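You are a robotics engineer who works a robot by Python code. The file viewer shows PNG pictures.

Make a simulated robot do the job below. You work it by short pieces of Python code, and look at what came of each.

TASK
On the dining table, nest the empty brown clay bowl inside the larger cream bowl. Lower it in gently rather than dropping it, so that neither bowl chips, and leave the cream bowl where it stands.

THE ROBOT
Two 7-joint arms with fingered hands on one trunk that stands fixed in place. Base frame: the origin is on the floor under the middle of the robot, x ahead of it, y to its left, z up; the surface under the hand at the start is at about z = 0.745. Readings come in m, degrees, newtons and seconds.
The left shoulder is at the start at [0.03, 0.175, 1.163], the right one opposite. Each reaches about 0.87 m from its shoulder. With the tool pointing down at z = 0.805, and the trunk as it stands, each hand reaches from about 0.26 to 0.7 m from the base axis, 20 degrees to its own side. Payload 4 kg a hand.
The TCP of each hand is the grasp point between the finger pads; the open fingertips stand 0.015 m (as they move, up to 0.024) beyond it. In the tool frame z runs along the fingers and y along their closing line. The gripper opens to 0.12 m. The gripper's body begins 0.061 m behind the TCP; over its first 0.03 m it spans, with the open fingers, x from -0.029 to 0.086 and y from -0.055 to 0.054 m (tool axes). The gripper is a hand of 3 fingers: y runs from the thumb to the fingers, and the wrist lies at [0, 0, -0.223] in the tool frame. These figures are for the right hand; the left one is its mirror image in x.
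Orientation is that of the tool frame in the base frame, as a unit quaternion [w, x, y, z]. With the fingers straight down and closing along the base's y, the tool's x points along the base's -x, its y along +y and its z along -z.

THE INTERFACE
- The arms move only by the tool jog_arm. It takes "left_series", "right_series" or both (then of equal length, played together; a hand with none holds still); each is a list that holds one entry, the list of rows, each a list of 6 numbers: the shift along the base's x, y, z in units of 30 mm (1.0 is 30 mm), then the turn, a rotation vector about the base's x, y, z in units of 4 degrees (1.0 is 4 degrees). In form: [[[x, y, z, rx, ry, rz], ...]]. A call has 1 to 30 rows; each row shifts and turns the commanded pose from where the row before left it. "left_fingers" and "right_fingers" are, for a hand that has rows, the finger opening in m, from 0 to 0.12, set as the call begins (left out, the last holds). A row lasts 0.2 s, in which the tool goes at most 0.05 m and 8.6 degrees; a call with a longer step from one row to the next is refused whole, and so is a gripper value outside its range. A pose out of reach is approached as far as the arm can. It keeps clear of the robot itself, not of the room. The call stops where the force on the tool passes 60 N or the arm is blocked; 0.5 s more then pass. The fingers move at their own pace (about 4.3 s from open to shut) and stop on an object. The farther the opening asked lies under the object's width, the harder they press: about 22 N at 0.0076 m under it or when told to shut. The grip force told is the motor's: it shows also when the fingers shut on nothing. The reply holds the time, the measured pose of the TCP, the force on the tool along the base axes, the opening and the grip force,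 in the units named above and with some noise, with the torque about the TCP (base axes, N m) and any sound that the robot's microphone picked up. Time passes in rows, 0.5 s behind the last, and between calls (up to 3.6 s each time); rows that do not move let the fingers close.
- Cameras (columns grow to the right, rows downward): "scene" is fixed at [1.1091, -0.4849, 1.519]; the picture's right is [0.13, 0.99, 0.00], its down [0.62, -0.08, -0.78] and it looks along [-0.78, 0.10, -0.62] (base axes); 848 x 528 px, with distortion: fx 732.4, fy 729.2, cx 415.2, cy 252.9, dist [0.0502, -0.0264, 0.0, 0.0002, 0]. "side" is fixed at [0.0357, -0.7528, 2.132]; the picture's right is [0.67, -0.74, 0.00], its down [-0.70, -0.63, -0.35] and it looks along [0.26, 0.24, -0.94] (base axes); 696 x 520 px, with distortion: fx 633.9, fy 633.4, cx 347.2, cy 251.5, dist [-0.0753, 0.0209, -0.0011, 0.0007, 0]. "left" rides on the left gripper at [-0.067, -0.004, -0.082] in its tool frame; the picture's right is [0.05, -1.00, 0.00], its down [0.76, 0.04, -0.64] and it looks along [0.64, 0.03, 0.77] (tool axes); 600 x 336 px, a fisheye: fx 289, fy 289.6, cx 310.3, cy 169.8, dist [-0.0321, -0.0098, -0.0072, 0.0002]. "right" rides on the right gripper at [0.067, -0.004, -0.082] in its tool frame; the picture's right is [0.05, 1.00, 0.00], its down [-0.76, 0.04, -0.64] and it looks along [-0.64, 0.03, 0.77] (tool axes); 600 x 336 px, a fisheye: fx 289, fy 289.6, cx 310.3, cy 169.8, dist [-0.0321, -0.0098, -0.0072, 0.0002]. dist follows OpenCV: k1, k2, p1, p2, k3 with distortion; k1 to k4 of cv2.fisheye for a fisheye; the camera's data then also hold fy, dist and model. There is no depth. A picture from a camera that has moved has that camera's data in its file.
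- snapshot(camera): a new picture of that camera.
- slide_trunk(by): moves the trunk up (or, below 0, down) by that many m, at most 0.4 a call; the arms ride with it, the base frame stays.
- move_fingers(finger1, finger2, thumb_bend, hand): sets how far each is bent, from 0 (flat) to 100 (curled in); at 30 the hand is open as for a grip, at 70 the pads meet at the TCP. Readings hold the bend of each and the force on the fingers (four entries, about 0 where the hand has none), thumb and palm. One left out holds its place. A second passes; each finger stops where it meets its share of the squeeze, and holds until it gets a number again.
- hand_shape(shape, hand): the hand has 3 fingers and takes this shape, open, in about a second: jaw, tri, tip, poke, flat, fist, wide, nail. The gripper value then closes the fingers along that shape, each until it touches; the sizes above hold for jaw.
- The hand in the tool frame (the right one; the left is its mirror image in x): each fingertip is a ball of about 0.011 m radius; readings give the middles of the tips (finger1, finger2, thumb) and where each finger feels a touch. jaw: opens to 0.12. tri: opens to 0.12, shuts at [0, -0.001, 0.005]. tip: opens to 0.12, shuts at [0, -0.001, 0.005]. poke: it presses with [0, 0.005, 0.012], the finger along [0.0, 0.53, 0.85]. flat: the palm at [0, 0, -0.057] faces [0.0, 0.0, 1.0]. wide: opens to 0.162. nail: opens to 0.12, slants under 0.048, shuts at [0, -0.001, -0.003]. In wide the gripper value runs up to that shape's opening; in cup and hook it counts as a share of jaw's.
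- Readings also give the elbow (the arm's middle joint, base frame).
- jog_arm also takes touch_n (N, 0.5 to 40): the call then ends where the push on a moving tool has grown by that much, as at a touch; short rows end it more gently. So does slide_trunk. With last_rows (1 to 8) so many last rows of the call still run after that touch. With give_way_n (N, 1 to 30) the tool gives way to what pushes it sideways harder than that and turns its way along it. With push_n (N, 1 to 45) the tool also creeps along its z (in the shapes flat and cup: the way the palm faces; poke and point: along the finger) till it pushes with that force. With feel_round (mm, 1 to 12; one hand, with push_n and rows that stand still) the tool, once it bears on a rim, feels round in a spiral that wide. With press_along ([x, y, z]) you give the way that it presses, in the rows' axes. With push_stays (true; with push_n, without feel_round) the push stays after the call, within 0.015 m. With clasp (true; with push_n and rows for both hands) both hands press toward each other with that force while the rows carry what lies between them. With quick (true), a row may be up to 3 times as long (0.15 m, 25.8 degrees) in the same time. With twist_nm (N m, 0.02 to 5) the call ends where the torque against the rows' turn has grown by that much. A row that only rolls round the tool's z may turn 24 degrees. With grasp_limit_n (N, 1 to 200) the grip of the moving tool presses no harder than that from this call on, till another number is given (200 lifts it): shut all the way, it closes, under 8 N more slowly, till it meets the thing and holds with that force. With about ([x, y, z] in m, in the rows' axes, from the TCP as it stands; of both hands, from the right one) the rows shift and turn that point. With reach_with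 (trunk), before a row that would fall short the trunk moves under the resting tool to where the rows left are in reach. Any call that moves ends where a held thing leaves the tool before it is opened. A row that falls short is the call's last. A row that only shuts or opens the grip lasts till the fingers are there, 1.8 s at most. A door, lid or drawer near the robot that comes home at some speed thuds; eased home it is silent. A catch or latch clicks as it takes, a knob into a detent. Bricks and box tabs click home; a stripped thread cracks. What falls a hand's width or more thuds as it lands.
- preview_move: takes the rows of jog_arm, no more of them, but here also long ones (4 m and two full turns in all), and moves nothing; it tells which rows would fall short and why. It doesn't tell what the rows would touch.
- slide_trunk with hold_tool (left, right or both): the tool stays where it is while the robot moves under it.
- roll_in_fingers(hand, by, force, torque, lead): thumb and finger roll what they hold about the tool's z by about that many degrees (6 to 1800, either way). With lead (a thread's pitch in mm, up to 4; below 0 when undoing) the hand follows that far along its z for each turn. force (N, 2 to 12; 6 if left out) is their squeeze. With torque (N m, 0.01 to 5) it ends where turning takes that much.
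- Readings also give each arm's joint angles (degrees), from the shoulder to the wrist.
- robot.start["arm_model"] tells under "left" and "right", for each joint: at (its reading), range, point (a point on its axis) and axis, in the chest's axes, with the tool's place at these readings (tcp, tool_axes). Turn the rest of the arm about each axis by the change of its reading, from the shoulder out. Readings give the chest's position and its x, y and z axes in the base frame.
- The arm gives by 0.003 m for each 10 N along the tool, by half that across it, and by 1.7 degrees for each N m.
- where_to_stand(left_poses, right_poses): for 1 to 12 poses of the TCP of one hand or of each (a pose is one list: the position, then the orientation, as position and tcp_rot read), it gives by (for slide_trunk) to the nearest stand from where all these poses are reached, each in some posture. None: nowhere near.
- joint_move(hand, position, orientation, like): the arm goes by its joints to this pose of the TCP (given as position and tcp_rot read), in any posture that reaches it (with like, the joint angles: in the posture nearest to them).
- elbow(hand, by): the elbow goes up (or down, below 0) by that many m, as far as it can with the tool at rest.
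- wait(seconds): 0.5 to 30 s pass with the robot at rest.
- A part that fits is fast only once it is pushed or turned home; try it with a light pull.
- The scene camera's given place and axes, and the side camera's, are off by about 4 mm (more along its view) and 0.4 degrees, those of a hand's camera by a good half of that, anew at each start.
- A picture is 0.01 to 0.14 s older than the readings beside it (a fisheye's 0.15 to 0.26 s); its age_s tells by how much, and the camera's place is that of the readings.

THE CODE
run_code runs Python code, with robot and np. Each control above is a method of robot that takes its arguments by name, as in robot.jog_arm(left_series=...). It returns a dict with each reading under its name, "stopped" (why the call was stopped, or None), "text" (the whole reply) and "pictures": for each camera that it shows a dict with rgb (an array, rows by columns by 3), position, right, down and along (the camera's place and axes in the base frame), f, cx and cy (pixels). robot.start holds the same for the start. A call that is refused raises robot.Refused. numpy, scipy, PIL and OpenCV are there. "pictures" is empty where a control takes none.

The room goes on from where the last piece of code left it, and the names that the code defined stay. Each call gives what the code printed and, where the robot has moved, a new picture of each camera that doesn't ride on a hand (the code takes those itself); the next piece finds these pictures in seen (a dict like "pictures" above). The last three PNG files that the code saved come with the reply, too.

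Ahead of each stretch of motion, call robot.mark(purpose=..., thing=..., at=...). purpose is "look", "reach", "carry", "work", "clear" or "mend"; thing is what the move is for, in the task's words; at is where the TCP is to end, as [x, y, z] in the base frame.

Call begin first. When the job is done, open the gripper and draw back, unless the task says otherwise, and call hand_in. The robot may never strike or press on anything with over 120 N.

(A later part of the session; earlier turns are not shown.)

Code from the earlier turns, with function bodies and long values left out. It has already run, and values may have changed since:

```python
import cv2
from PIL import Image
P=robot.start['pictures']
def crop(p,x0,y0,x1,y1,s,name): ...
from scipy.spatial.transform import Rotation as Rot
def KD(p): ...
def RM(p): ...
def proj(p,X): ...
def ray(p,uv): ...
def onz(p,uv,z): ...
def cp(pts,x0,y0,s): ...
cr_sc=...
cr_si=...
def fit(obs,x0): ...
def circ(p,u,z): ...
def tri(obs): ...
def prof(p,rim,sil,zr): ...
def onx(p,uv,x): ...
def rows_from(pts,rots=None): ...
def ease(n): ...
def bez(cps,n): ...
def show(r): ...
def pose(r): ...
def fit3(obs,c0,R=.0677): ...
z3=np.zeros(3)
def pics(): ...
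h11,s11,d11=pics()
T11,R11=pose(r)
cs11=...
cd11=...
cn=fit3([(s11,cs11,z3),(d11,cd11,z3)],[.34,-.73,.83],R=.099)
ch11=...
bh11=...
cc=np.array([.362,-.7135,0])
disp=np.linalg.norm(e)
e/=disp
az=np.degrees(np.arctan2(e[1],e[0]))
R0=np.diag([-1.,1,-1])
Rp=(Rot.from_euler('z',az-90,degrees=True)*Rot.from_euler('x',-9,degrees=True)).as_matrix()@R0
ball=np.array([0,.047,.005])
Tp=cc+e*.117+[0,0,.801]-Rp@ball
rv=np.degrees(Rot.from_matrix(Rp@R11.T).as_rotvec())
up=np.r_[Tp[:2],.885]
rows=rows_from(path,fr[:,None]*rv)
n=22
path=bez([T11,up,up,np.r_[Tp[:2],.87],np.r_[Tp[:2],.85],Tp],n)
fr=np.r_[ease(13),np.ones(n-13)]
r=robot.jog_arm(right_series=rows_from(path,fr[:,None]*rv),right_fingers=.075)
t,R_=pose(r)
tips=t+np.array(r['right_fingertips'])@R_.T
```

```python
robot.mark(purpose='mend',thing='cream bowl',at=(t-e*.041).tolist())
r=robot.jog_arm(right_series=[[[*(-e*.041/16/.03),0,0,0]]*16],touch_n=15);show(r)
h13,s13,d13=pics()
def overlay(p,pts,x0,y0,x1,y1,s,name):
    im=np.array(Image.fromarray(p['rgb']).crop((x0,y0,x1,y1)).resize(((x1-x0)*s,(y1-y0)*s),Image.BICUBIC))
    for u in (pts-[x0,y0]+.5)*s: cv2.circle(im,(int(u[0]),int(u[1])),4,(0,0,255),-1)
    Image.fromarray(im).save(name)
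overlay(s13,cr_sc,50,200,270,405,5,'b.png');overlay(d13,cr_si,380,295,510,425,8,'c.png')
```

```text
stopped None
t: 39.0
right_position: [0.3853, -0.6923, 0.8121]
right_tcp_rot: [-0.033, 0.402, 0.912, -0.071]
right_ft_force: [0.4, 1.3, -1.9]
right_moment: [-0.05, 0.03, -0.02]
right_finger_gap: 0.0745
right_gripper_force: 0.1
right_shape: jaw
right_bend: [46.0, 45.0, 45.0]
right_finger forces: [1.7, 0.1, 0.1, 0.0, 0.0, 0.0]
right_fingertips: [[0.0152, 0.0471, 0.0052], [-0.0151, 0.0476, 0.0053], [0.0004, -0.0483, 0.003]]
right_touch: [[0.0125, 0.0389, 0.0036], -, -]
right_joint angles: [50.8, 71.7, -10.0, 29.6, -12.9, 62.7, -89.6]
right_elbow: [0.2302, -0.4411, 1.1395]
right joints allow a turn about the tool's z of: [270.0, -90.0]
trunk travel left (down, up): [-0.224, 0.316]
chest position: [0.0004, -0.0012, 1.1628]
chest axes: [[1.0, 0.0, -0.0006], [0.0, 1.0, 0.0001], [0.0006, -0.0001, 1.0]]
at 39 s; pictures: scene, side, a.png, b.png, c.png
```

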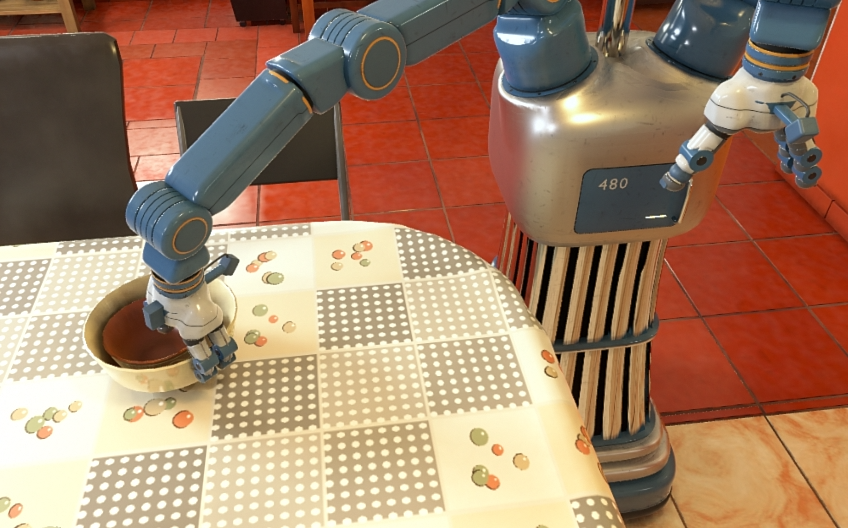

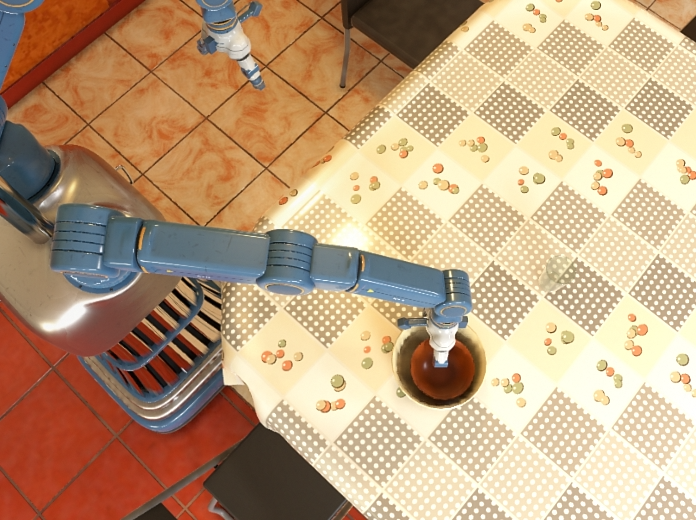

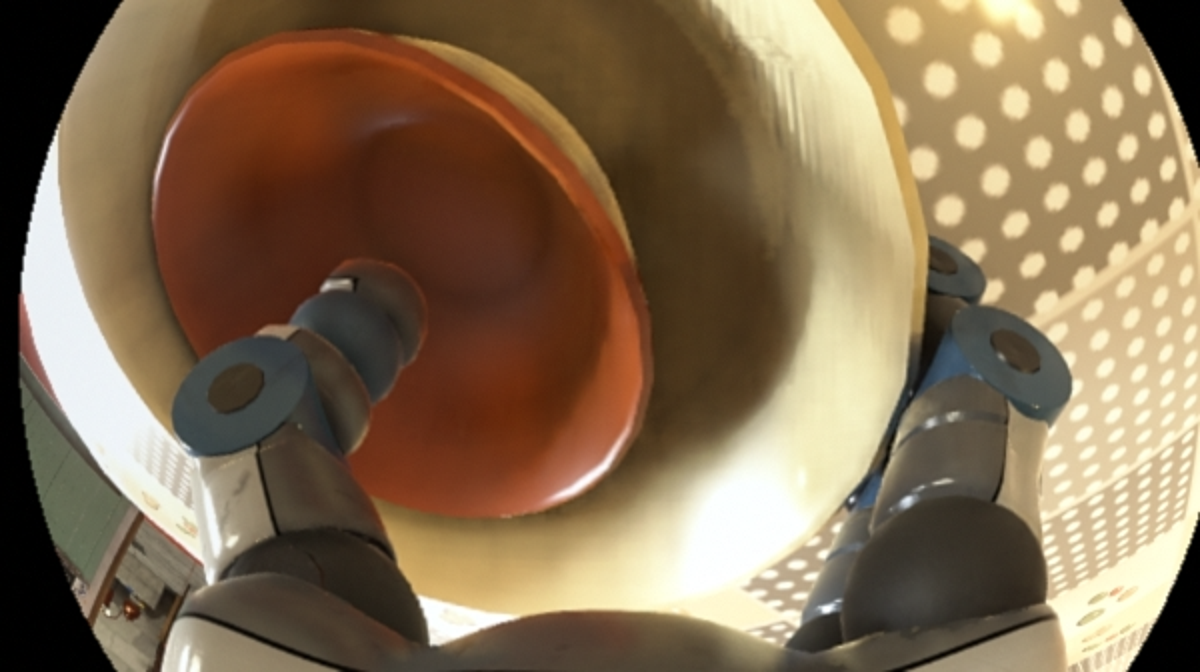

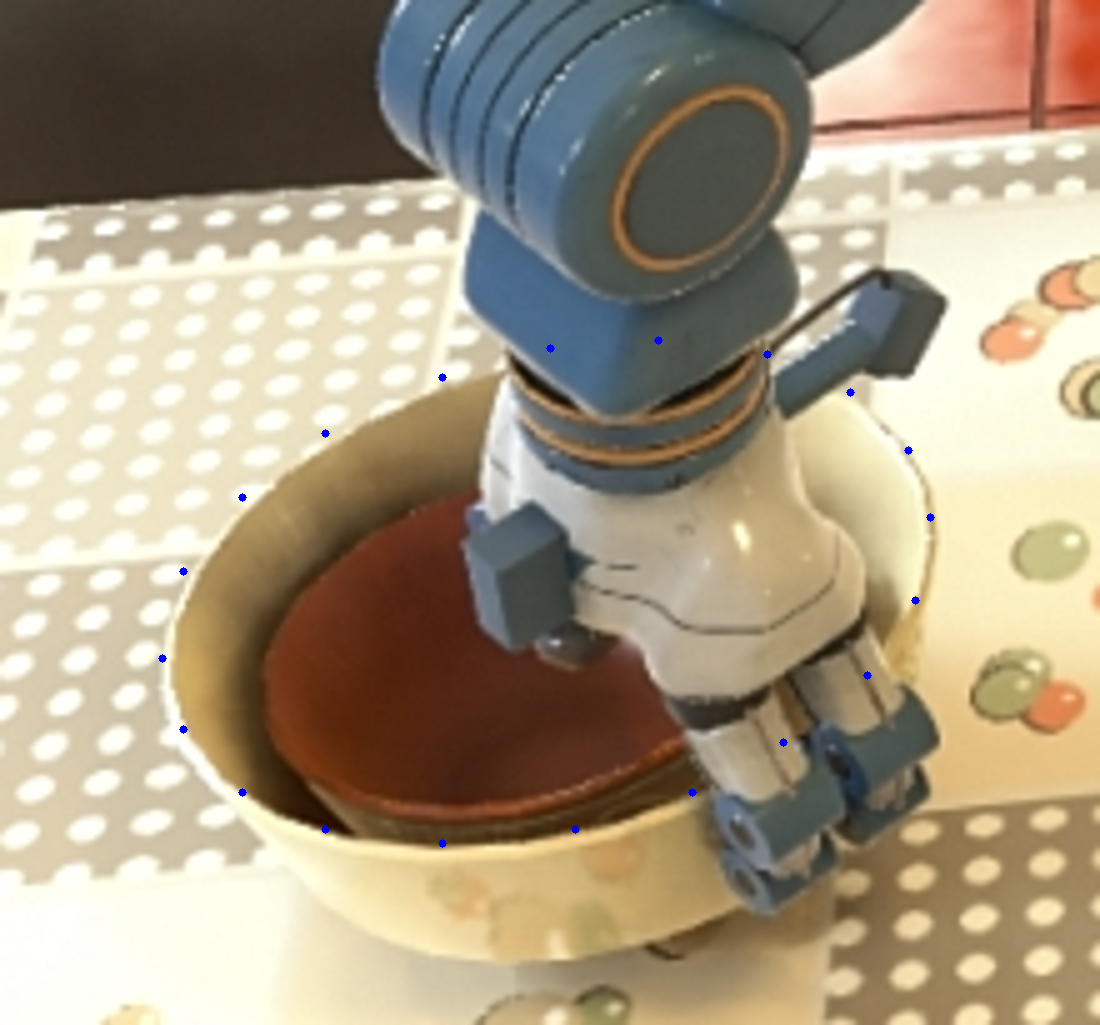

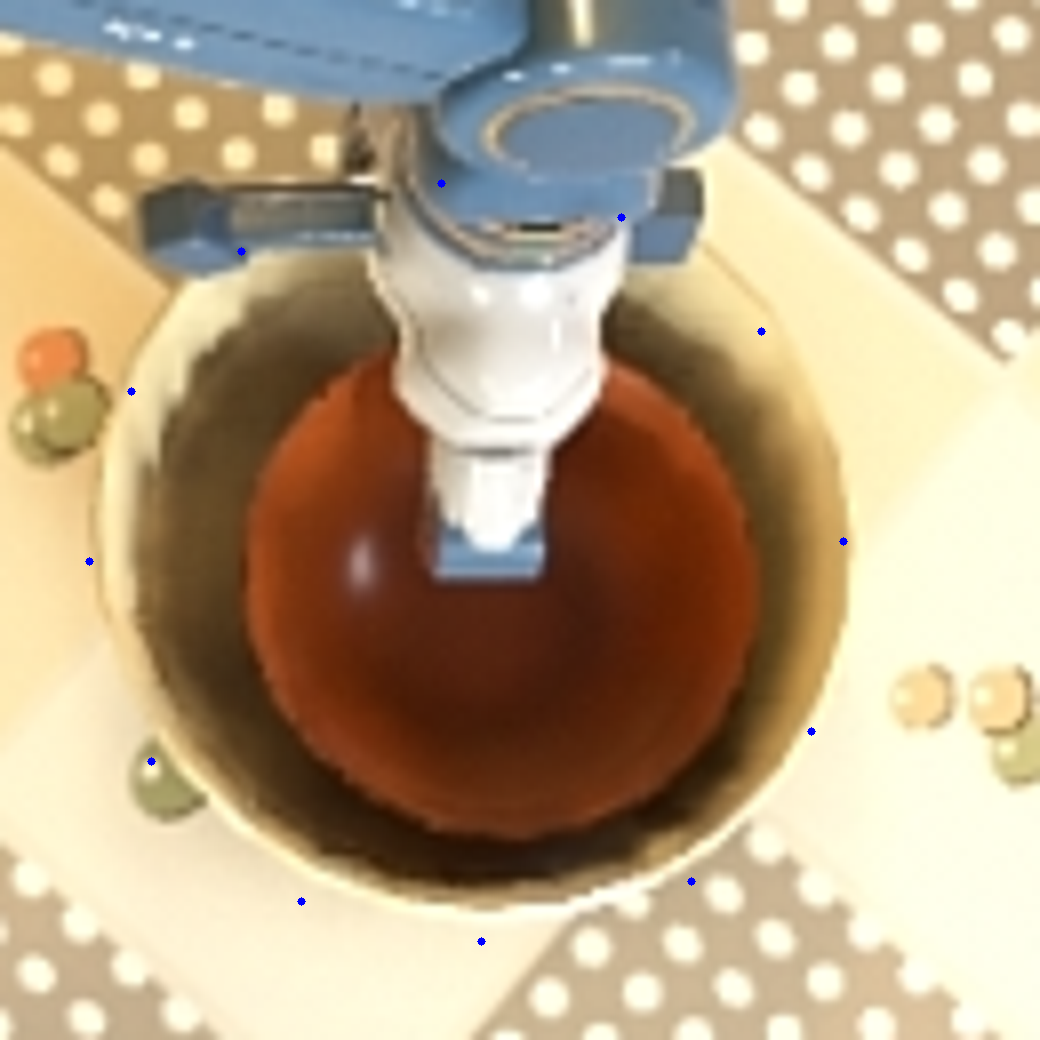

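```python
t,_=pose(r)
dv=np.array([-.0055,-.003,0])
robot.mark(purpose='mend',thing='cream bowl',at=(t+dv).tolist())
r=robot.jog_arm(right_series=[[[*(dv/3/.03),0,0,0]]*3],touch_n=15);show(r)
t,_=pose(r)
goal=np.array([.39,-.56,.99])
robot.mark(purpose='clear',thing='cream bowl',at=goal.tolist())
path=bez([t,t+e*.04+[0,0,.015],t+e*.02+[0,0,.13],goal],16)
print((path-t).round(3)[:7])
r=robot.jog_arm(right_series=rows_from(path),right_fingers=.12);show(r)
h14,s14,d14=pics()
overlay(s14,cr_sc,50,200,270,405,5,'b.png');overlay(d14,cr_si,380,295,510,425,8,'c.png')
```

```text
stopped None
t: 39.9
right_position: [0.3803, -0.6956, 0.812]
right_tcp_rot: [-0.032, 0.401, 0.913, -0.072]
right_ft_force: [1.0, 1.9, -0.6]
right_moment: [0.0, -0.01, -0.02]
right_finger_gap: 0.0748
right_gripper_force: 0.1
right_shape: jaw
right_bend: [45.0, 45.0, 45.0]
right_finger forces: [1.7, 0.3, 0.0, 0.1, 0.0, 0.0]
right_fingertips: [[0.0148, 0.049, 0.0046], [-0.0151, 0.0476, 0.0053], [0.0004, -0.0483, 0.003]]
right_touch: [[0.0116, 0.0393, 0.0044], -, -]
right_joint angles: [51.3, 71.5, -9.9, 29.8, -12.9, 62.4, -90.2]
right_elbow: [0.2302, -0.4452, 1.1427]
right joints allow a turn about the tool's z of: [270.0, -90.0]
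trunk travel left (down, up): [-0.224, 0.316]
chest position: [0.0003, -0.0011, 1.1628]
chest axes: [[1.0, 0.0, -0.0005], [0.0, 1.0, 0.0], [0.0005, 0.0, 1.0]]
[[0.    0.    0.   ]
 [0.002 0.002 0.001]
 [0.006 0.006 0.005]
 [0.011 0.011 0.015]
 [0.015 0.016 0.029]
 [0.017 0.021 0.046]
 [0.018 0.028 0.065]]
stopped None
t: 43.4
right_position: [0.3883, -0.5611, 0.9899]
right_tcp_rot: [-0.032, 0.401, 0.913, -0.072]
right_ft_force: [1.0, -0.5, 0.0]
right_moment: [-0.01, -0.03, -0.03]
right_finger_gap: 0.1192
right_gripper_force: 0.1
right_shape: jaw
right_bend: [30.0, 29.0, 31.0]
right_finger forces: [0.0, 0.0, 0.1, 0.0, 0.1, 0.0]
right_fingertips: [[0.0149, 0.0704, 0.005], [-0.0151, 0.0709, 0.0049], [0.0005, -0.0714, 0.0034]]
right_joint angles: [30.6, 32.8, -14.4, 82.0, -19.7, 54.9, -73.5]
right_elbow: [0.2073, -0.3719, 1.3686]
right joints allow a turn about the tool's z of: [290.0, -110.0]
trunk travel left (down, up): [-0.224, 0.316]
chest position: [-0.0, -0.0011, 1.1628]
chest axes: [[1.0, 0.0, -0.0003], [0.0, 1.0, 0.0], [0.0003, 0.0, 1.0]]
at 43 s; pictures: scene, side, a.png, b.png, c.png
```

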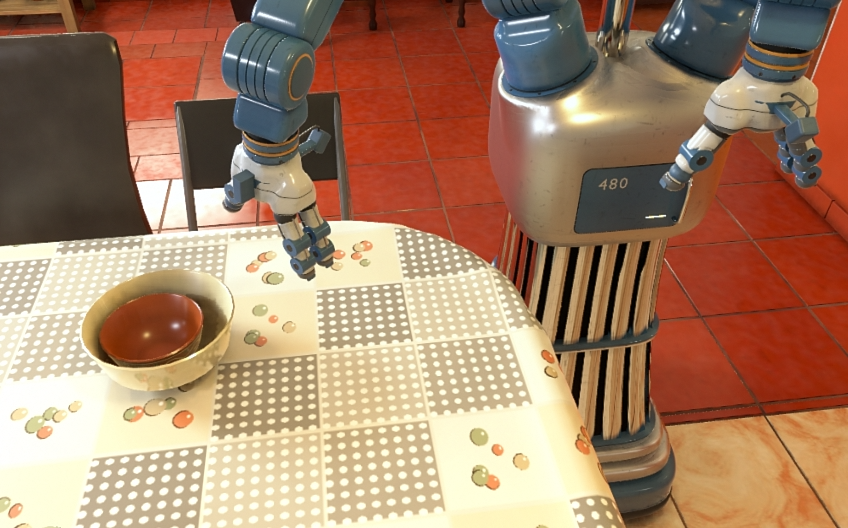

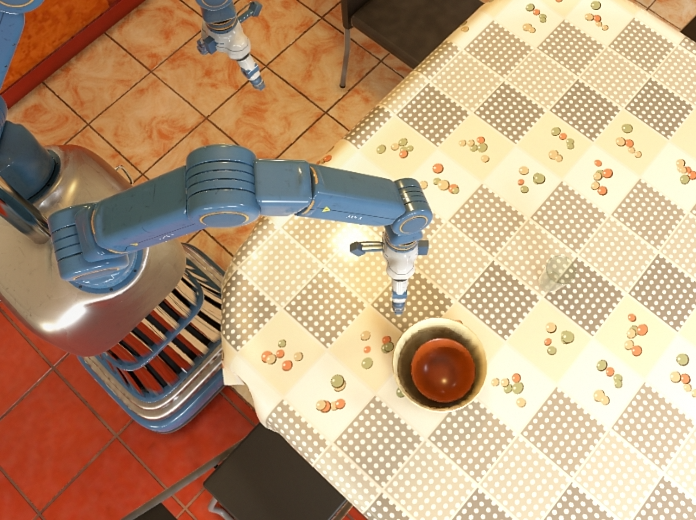

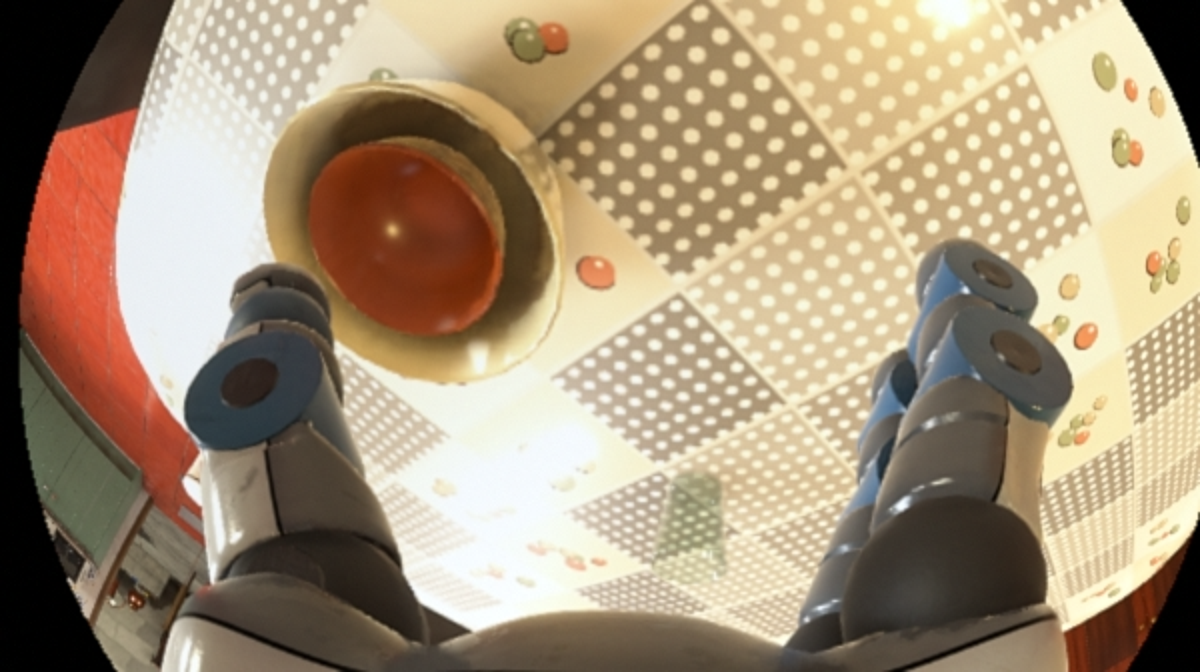

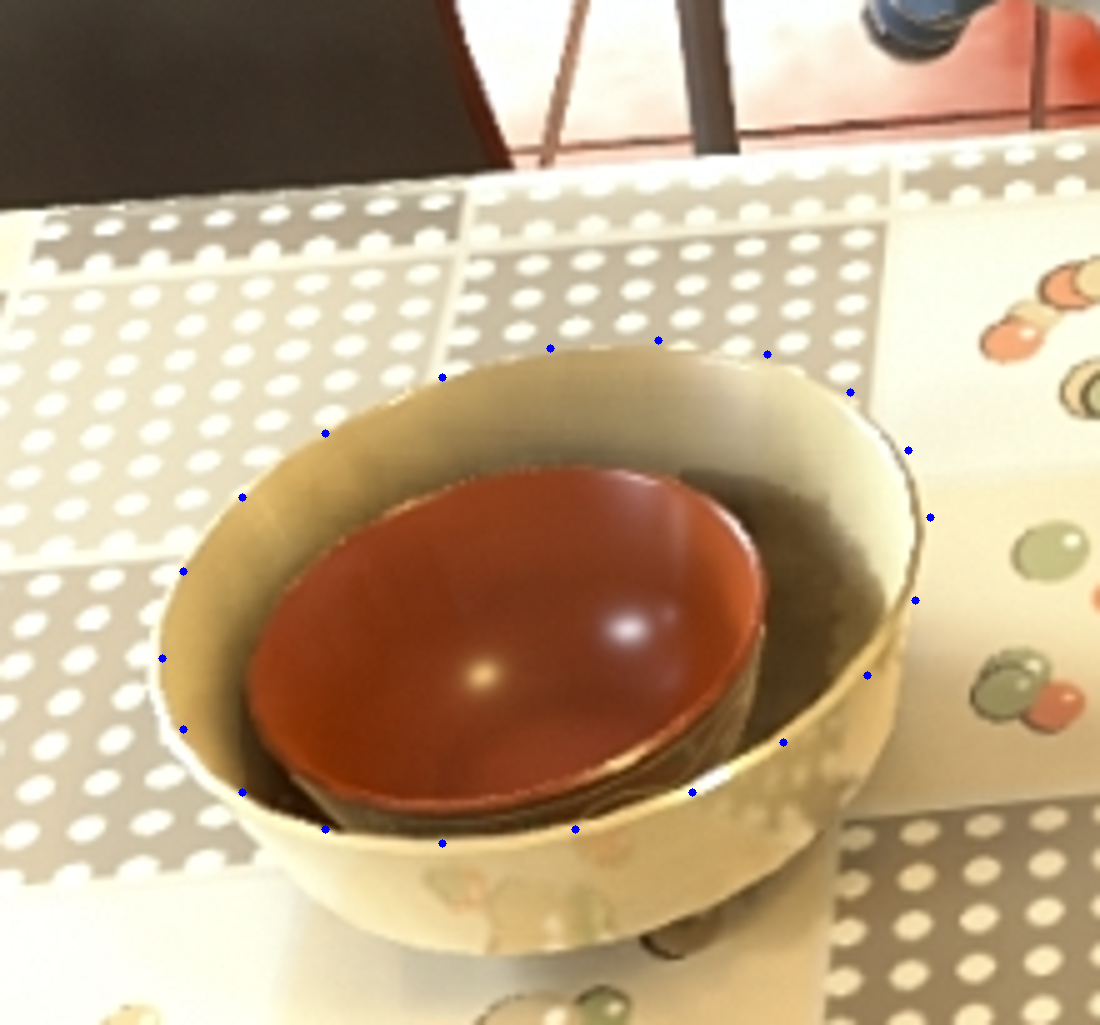

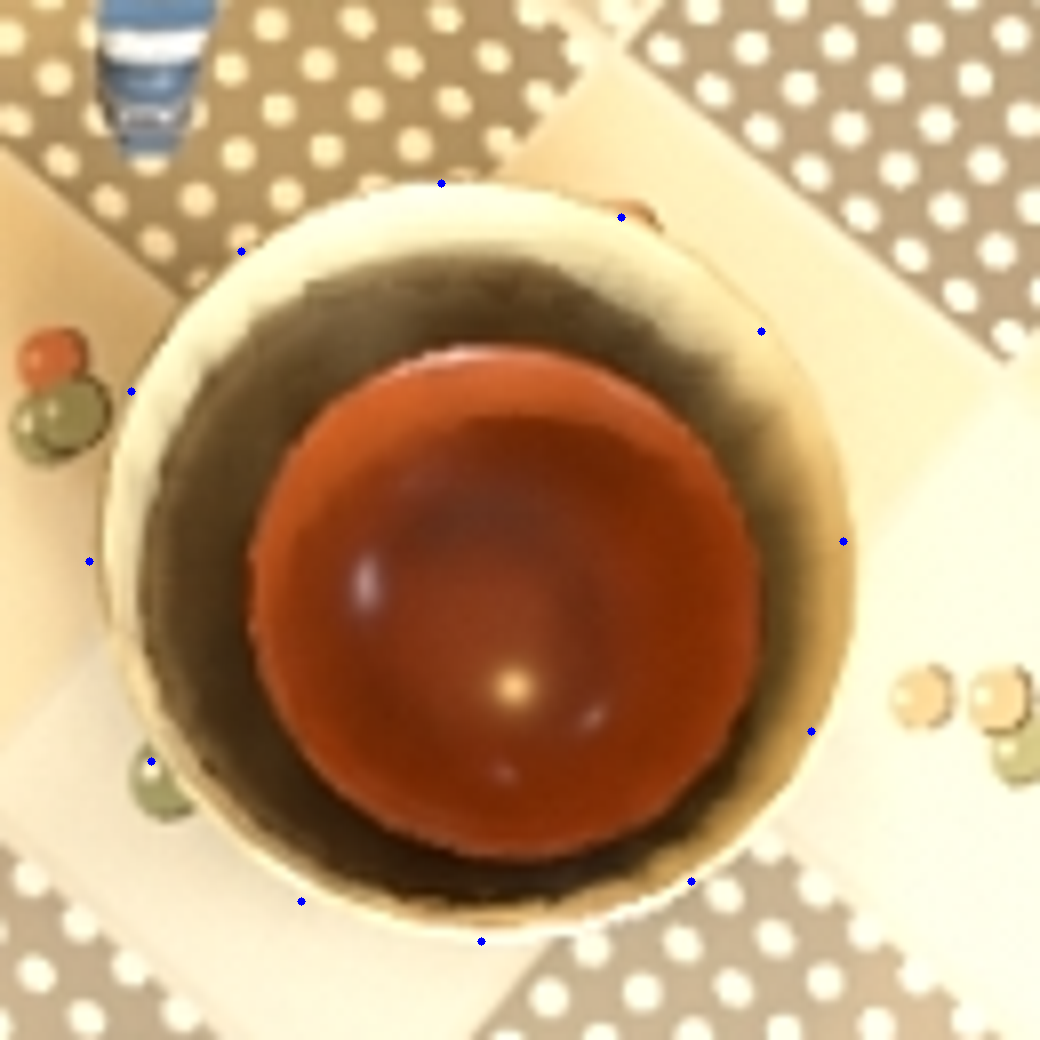

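Request:
hand_in()

```text
Handed in.
```

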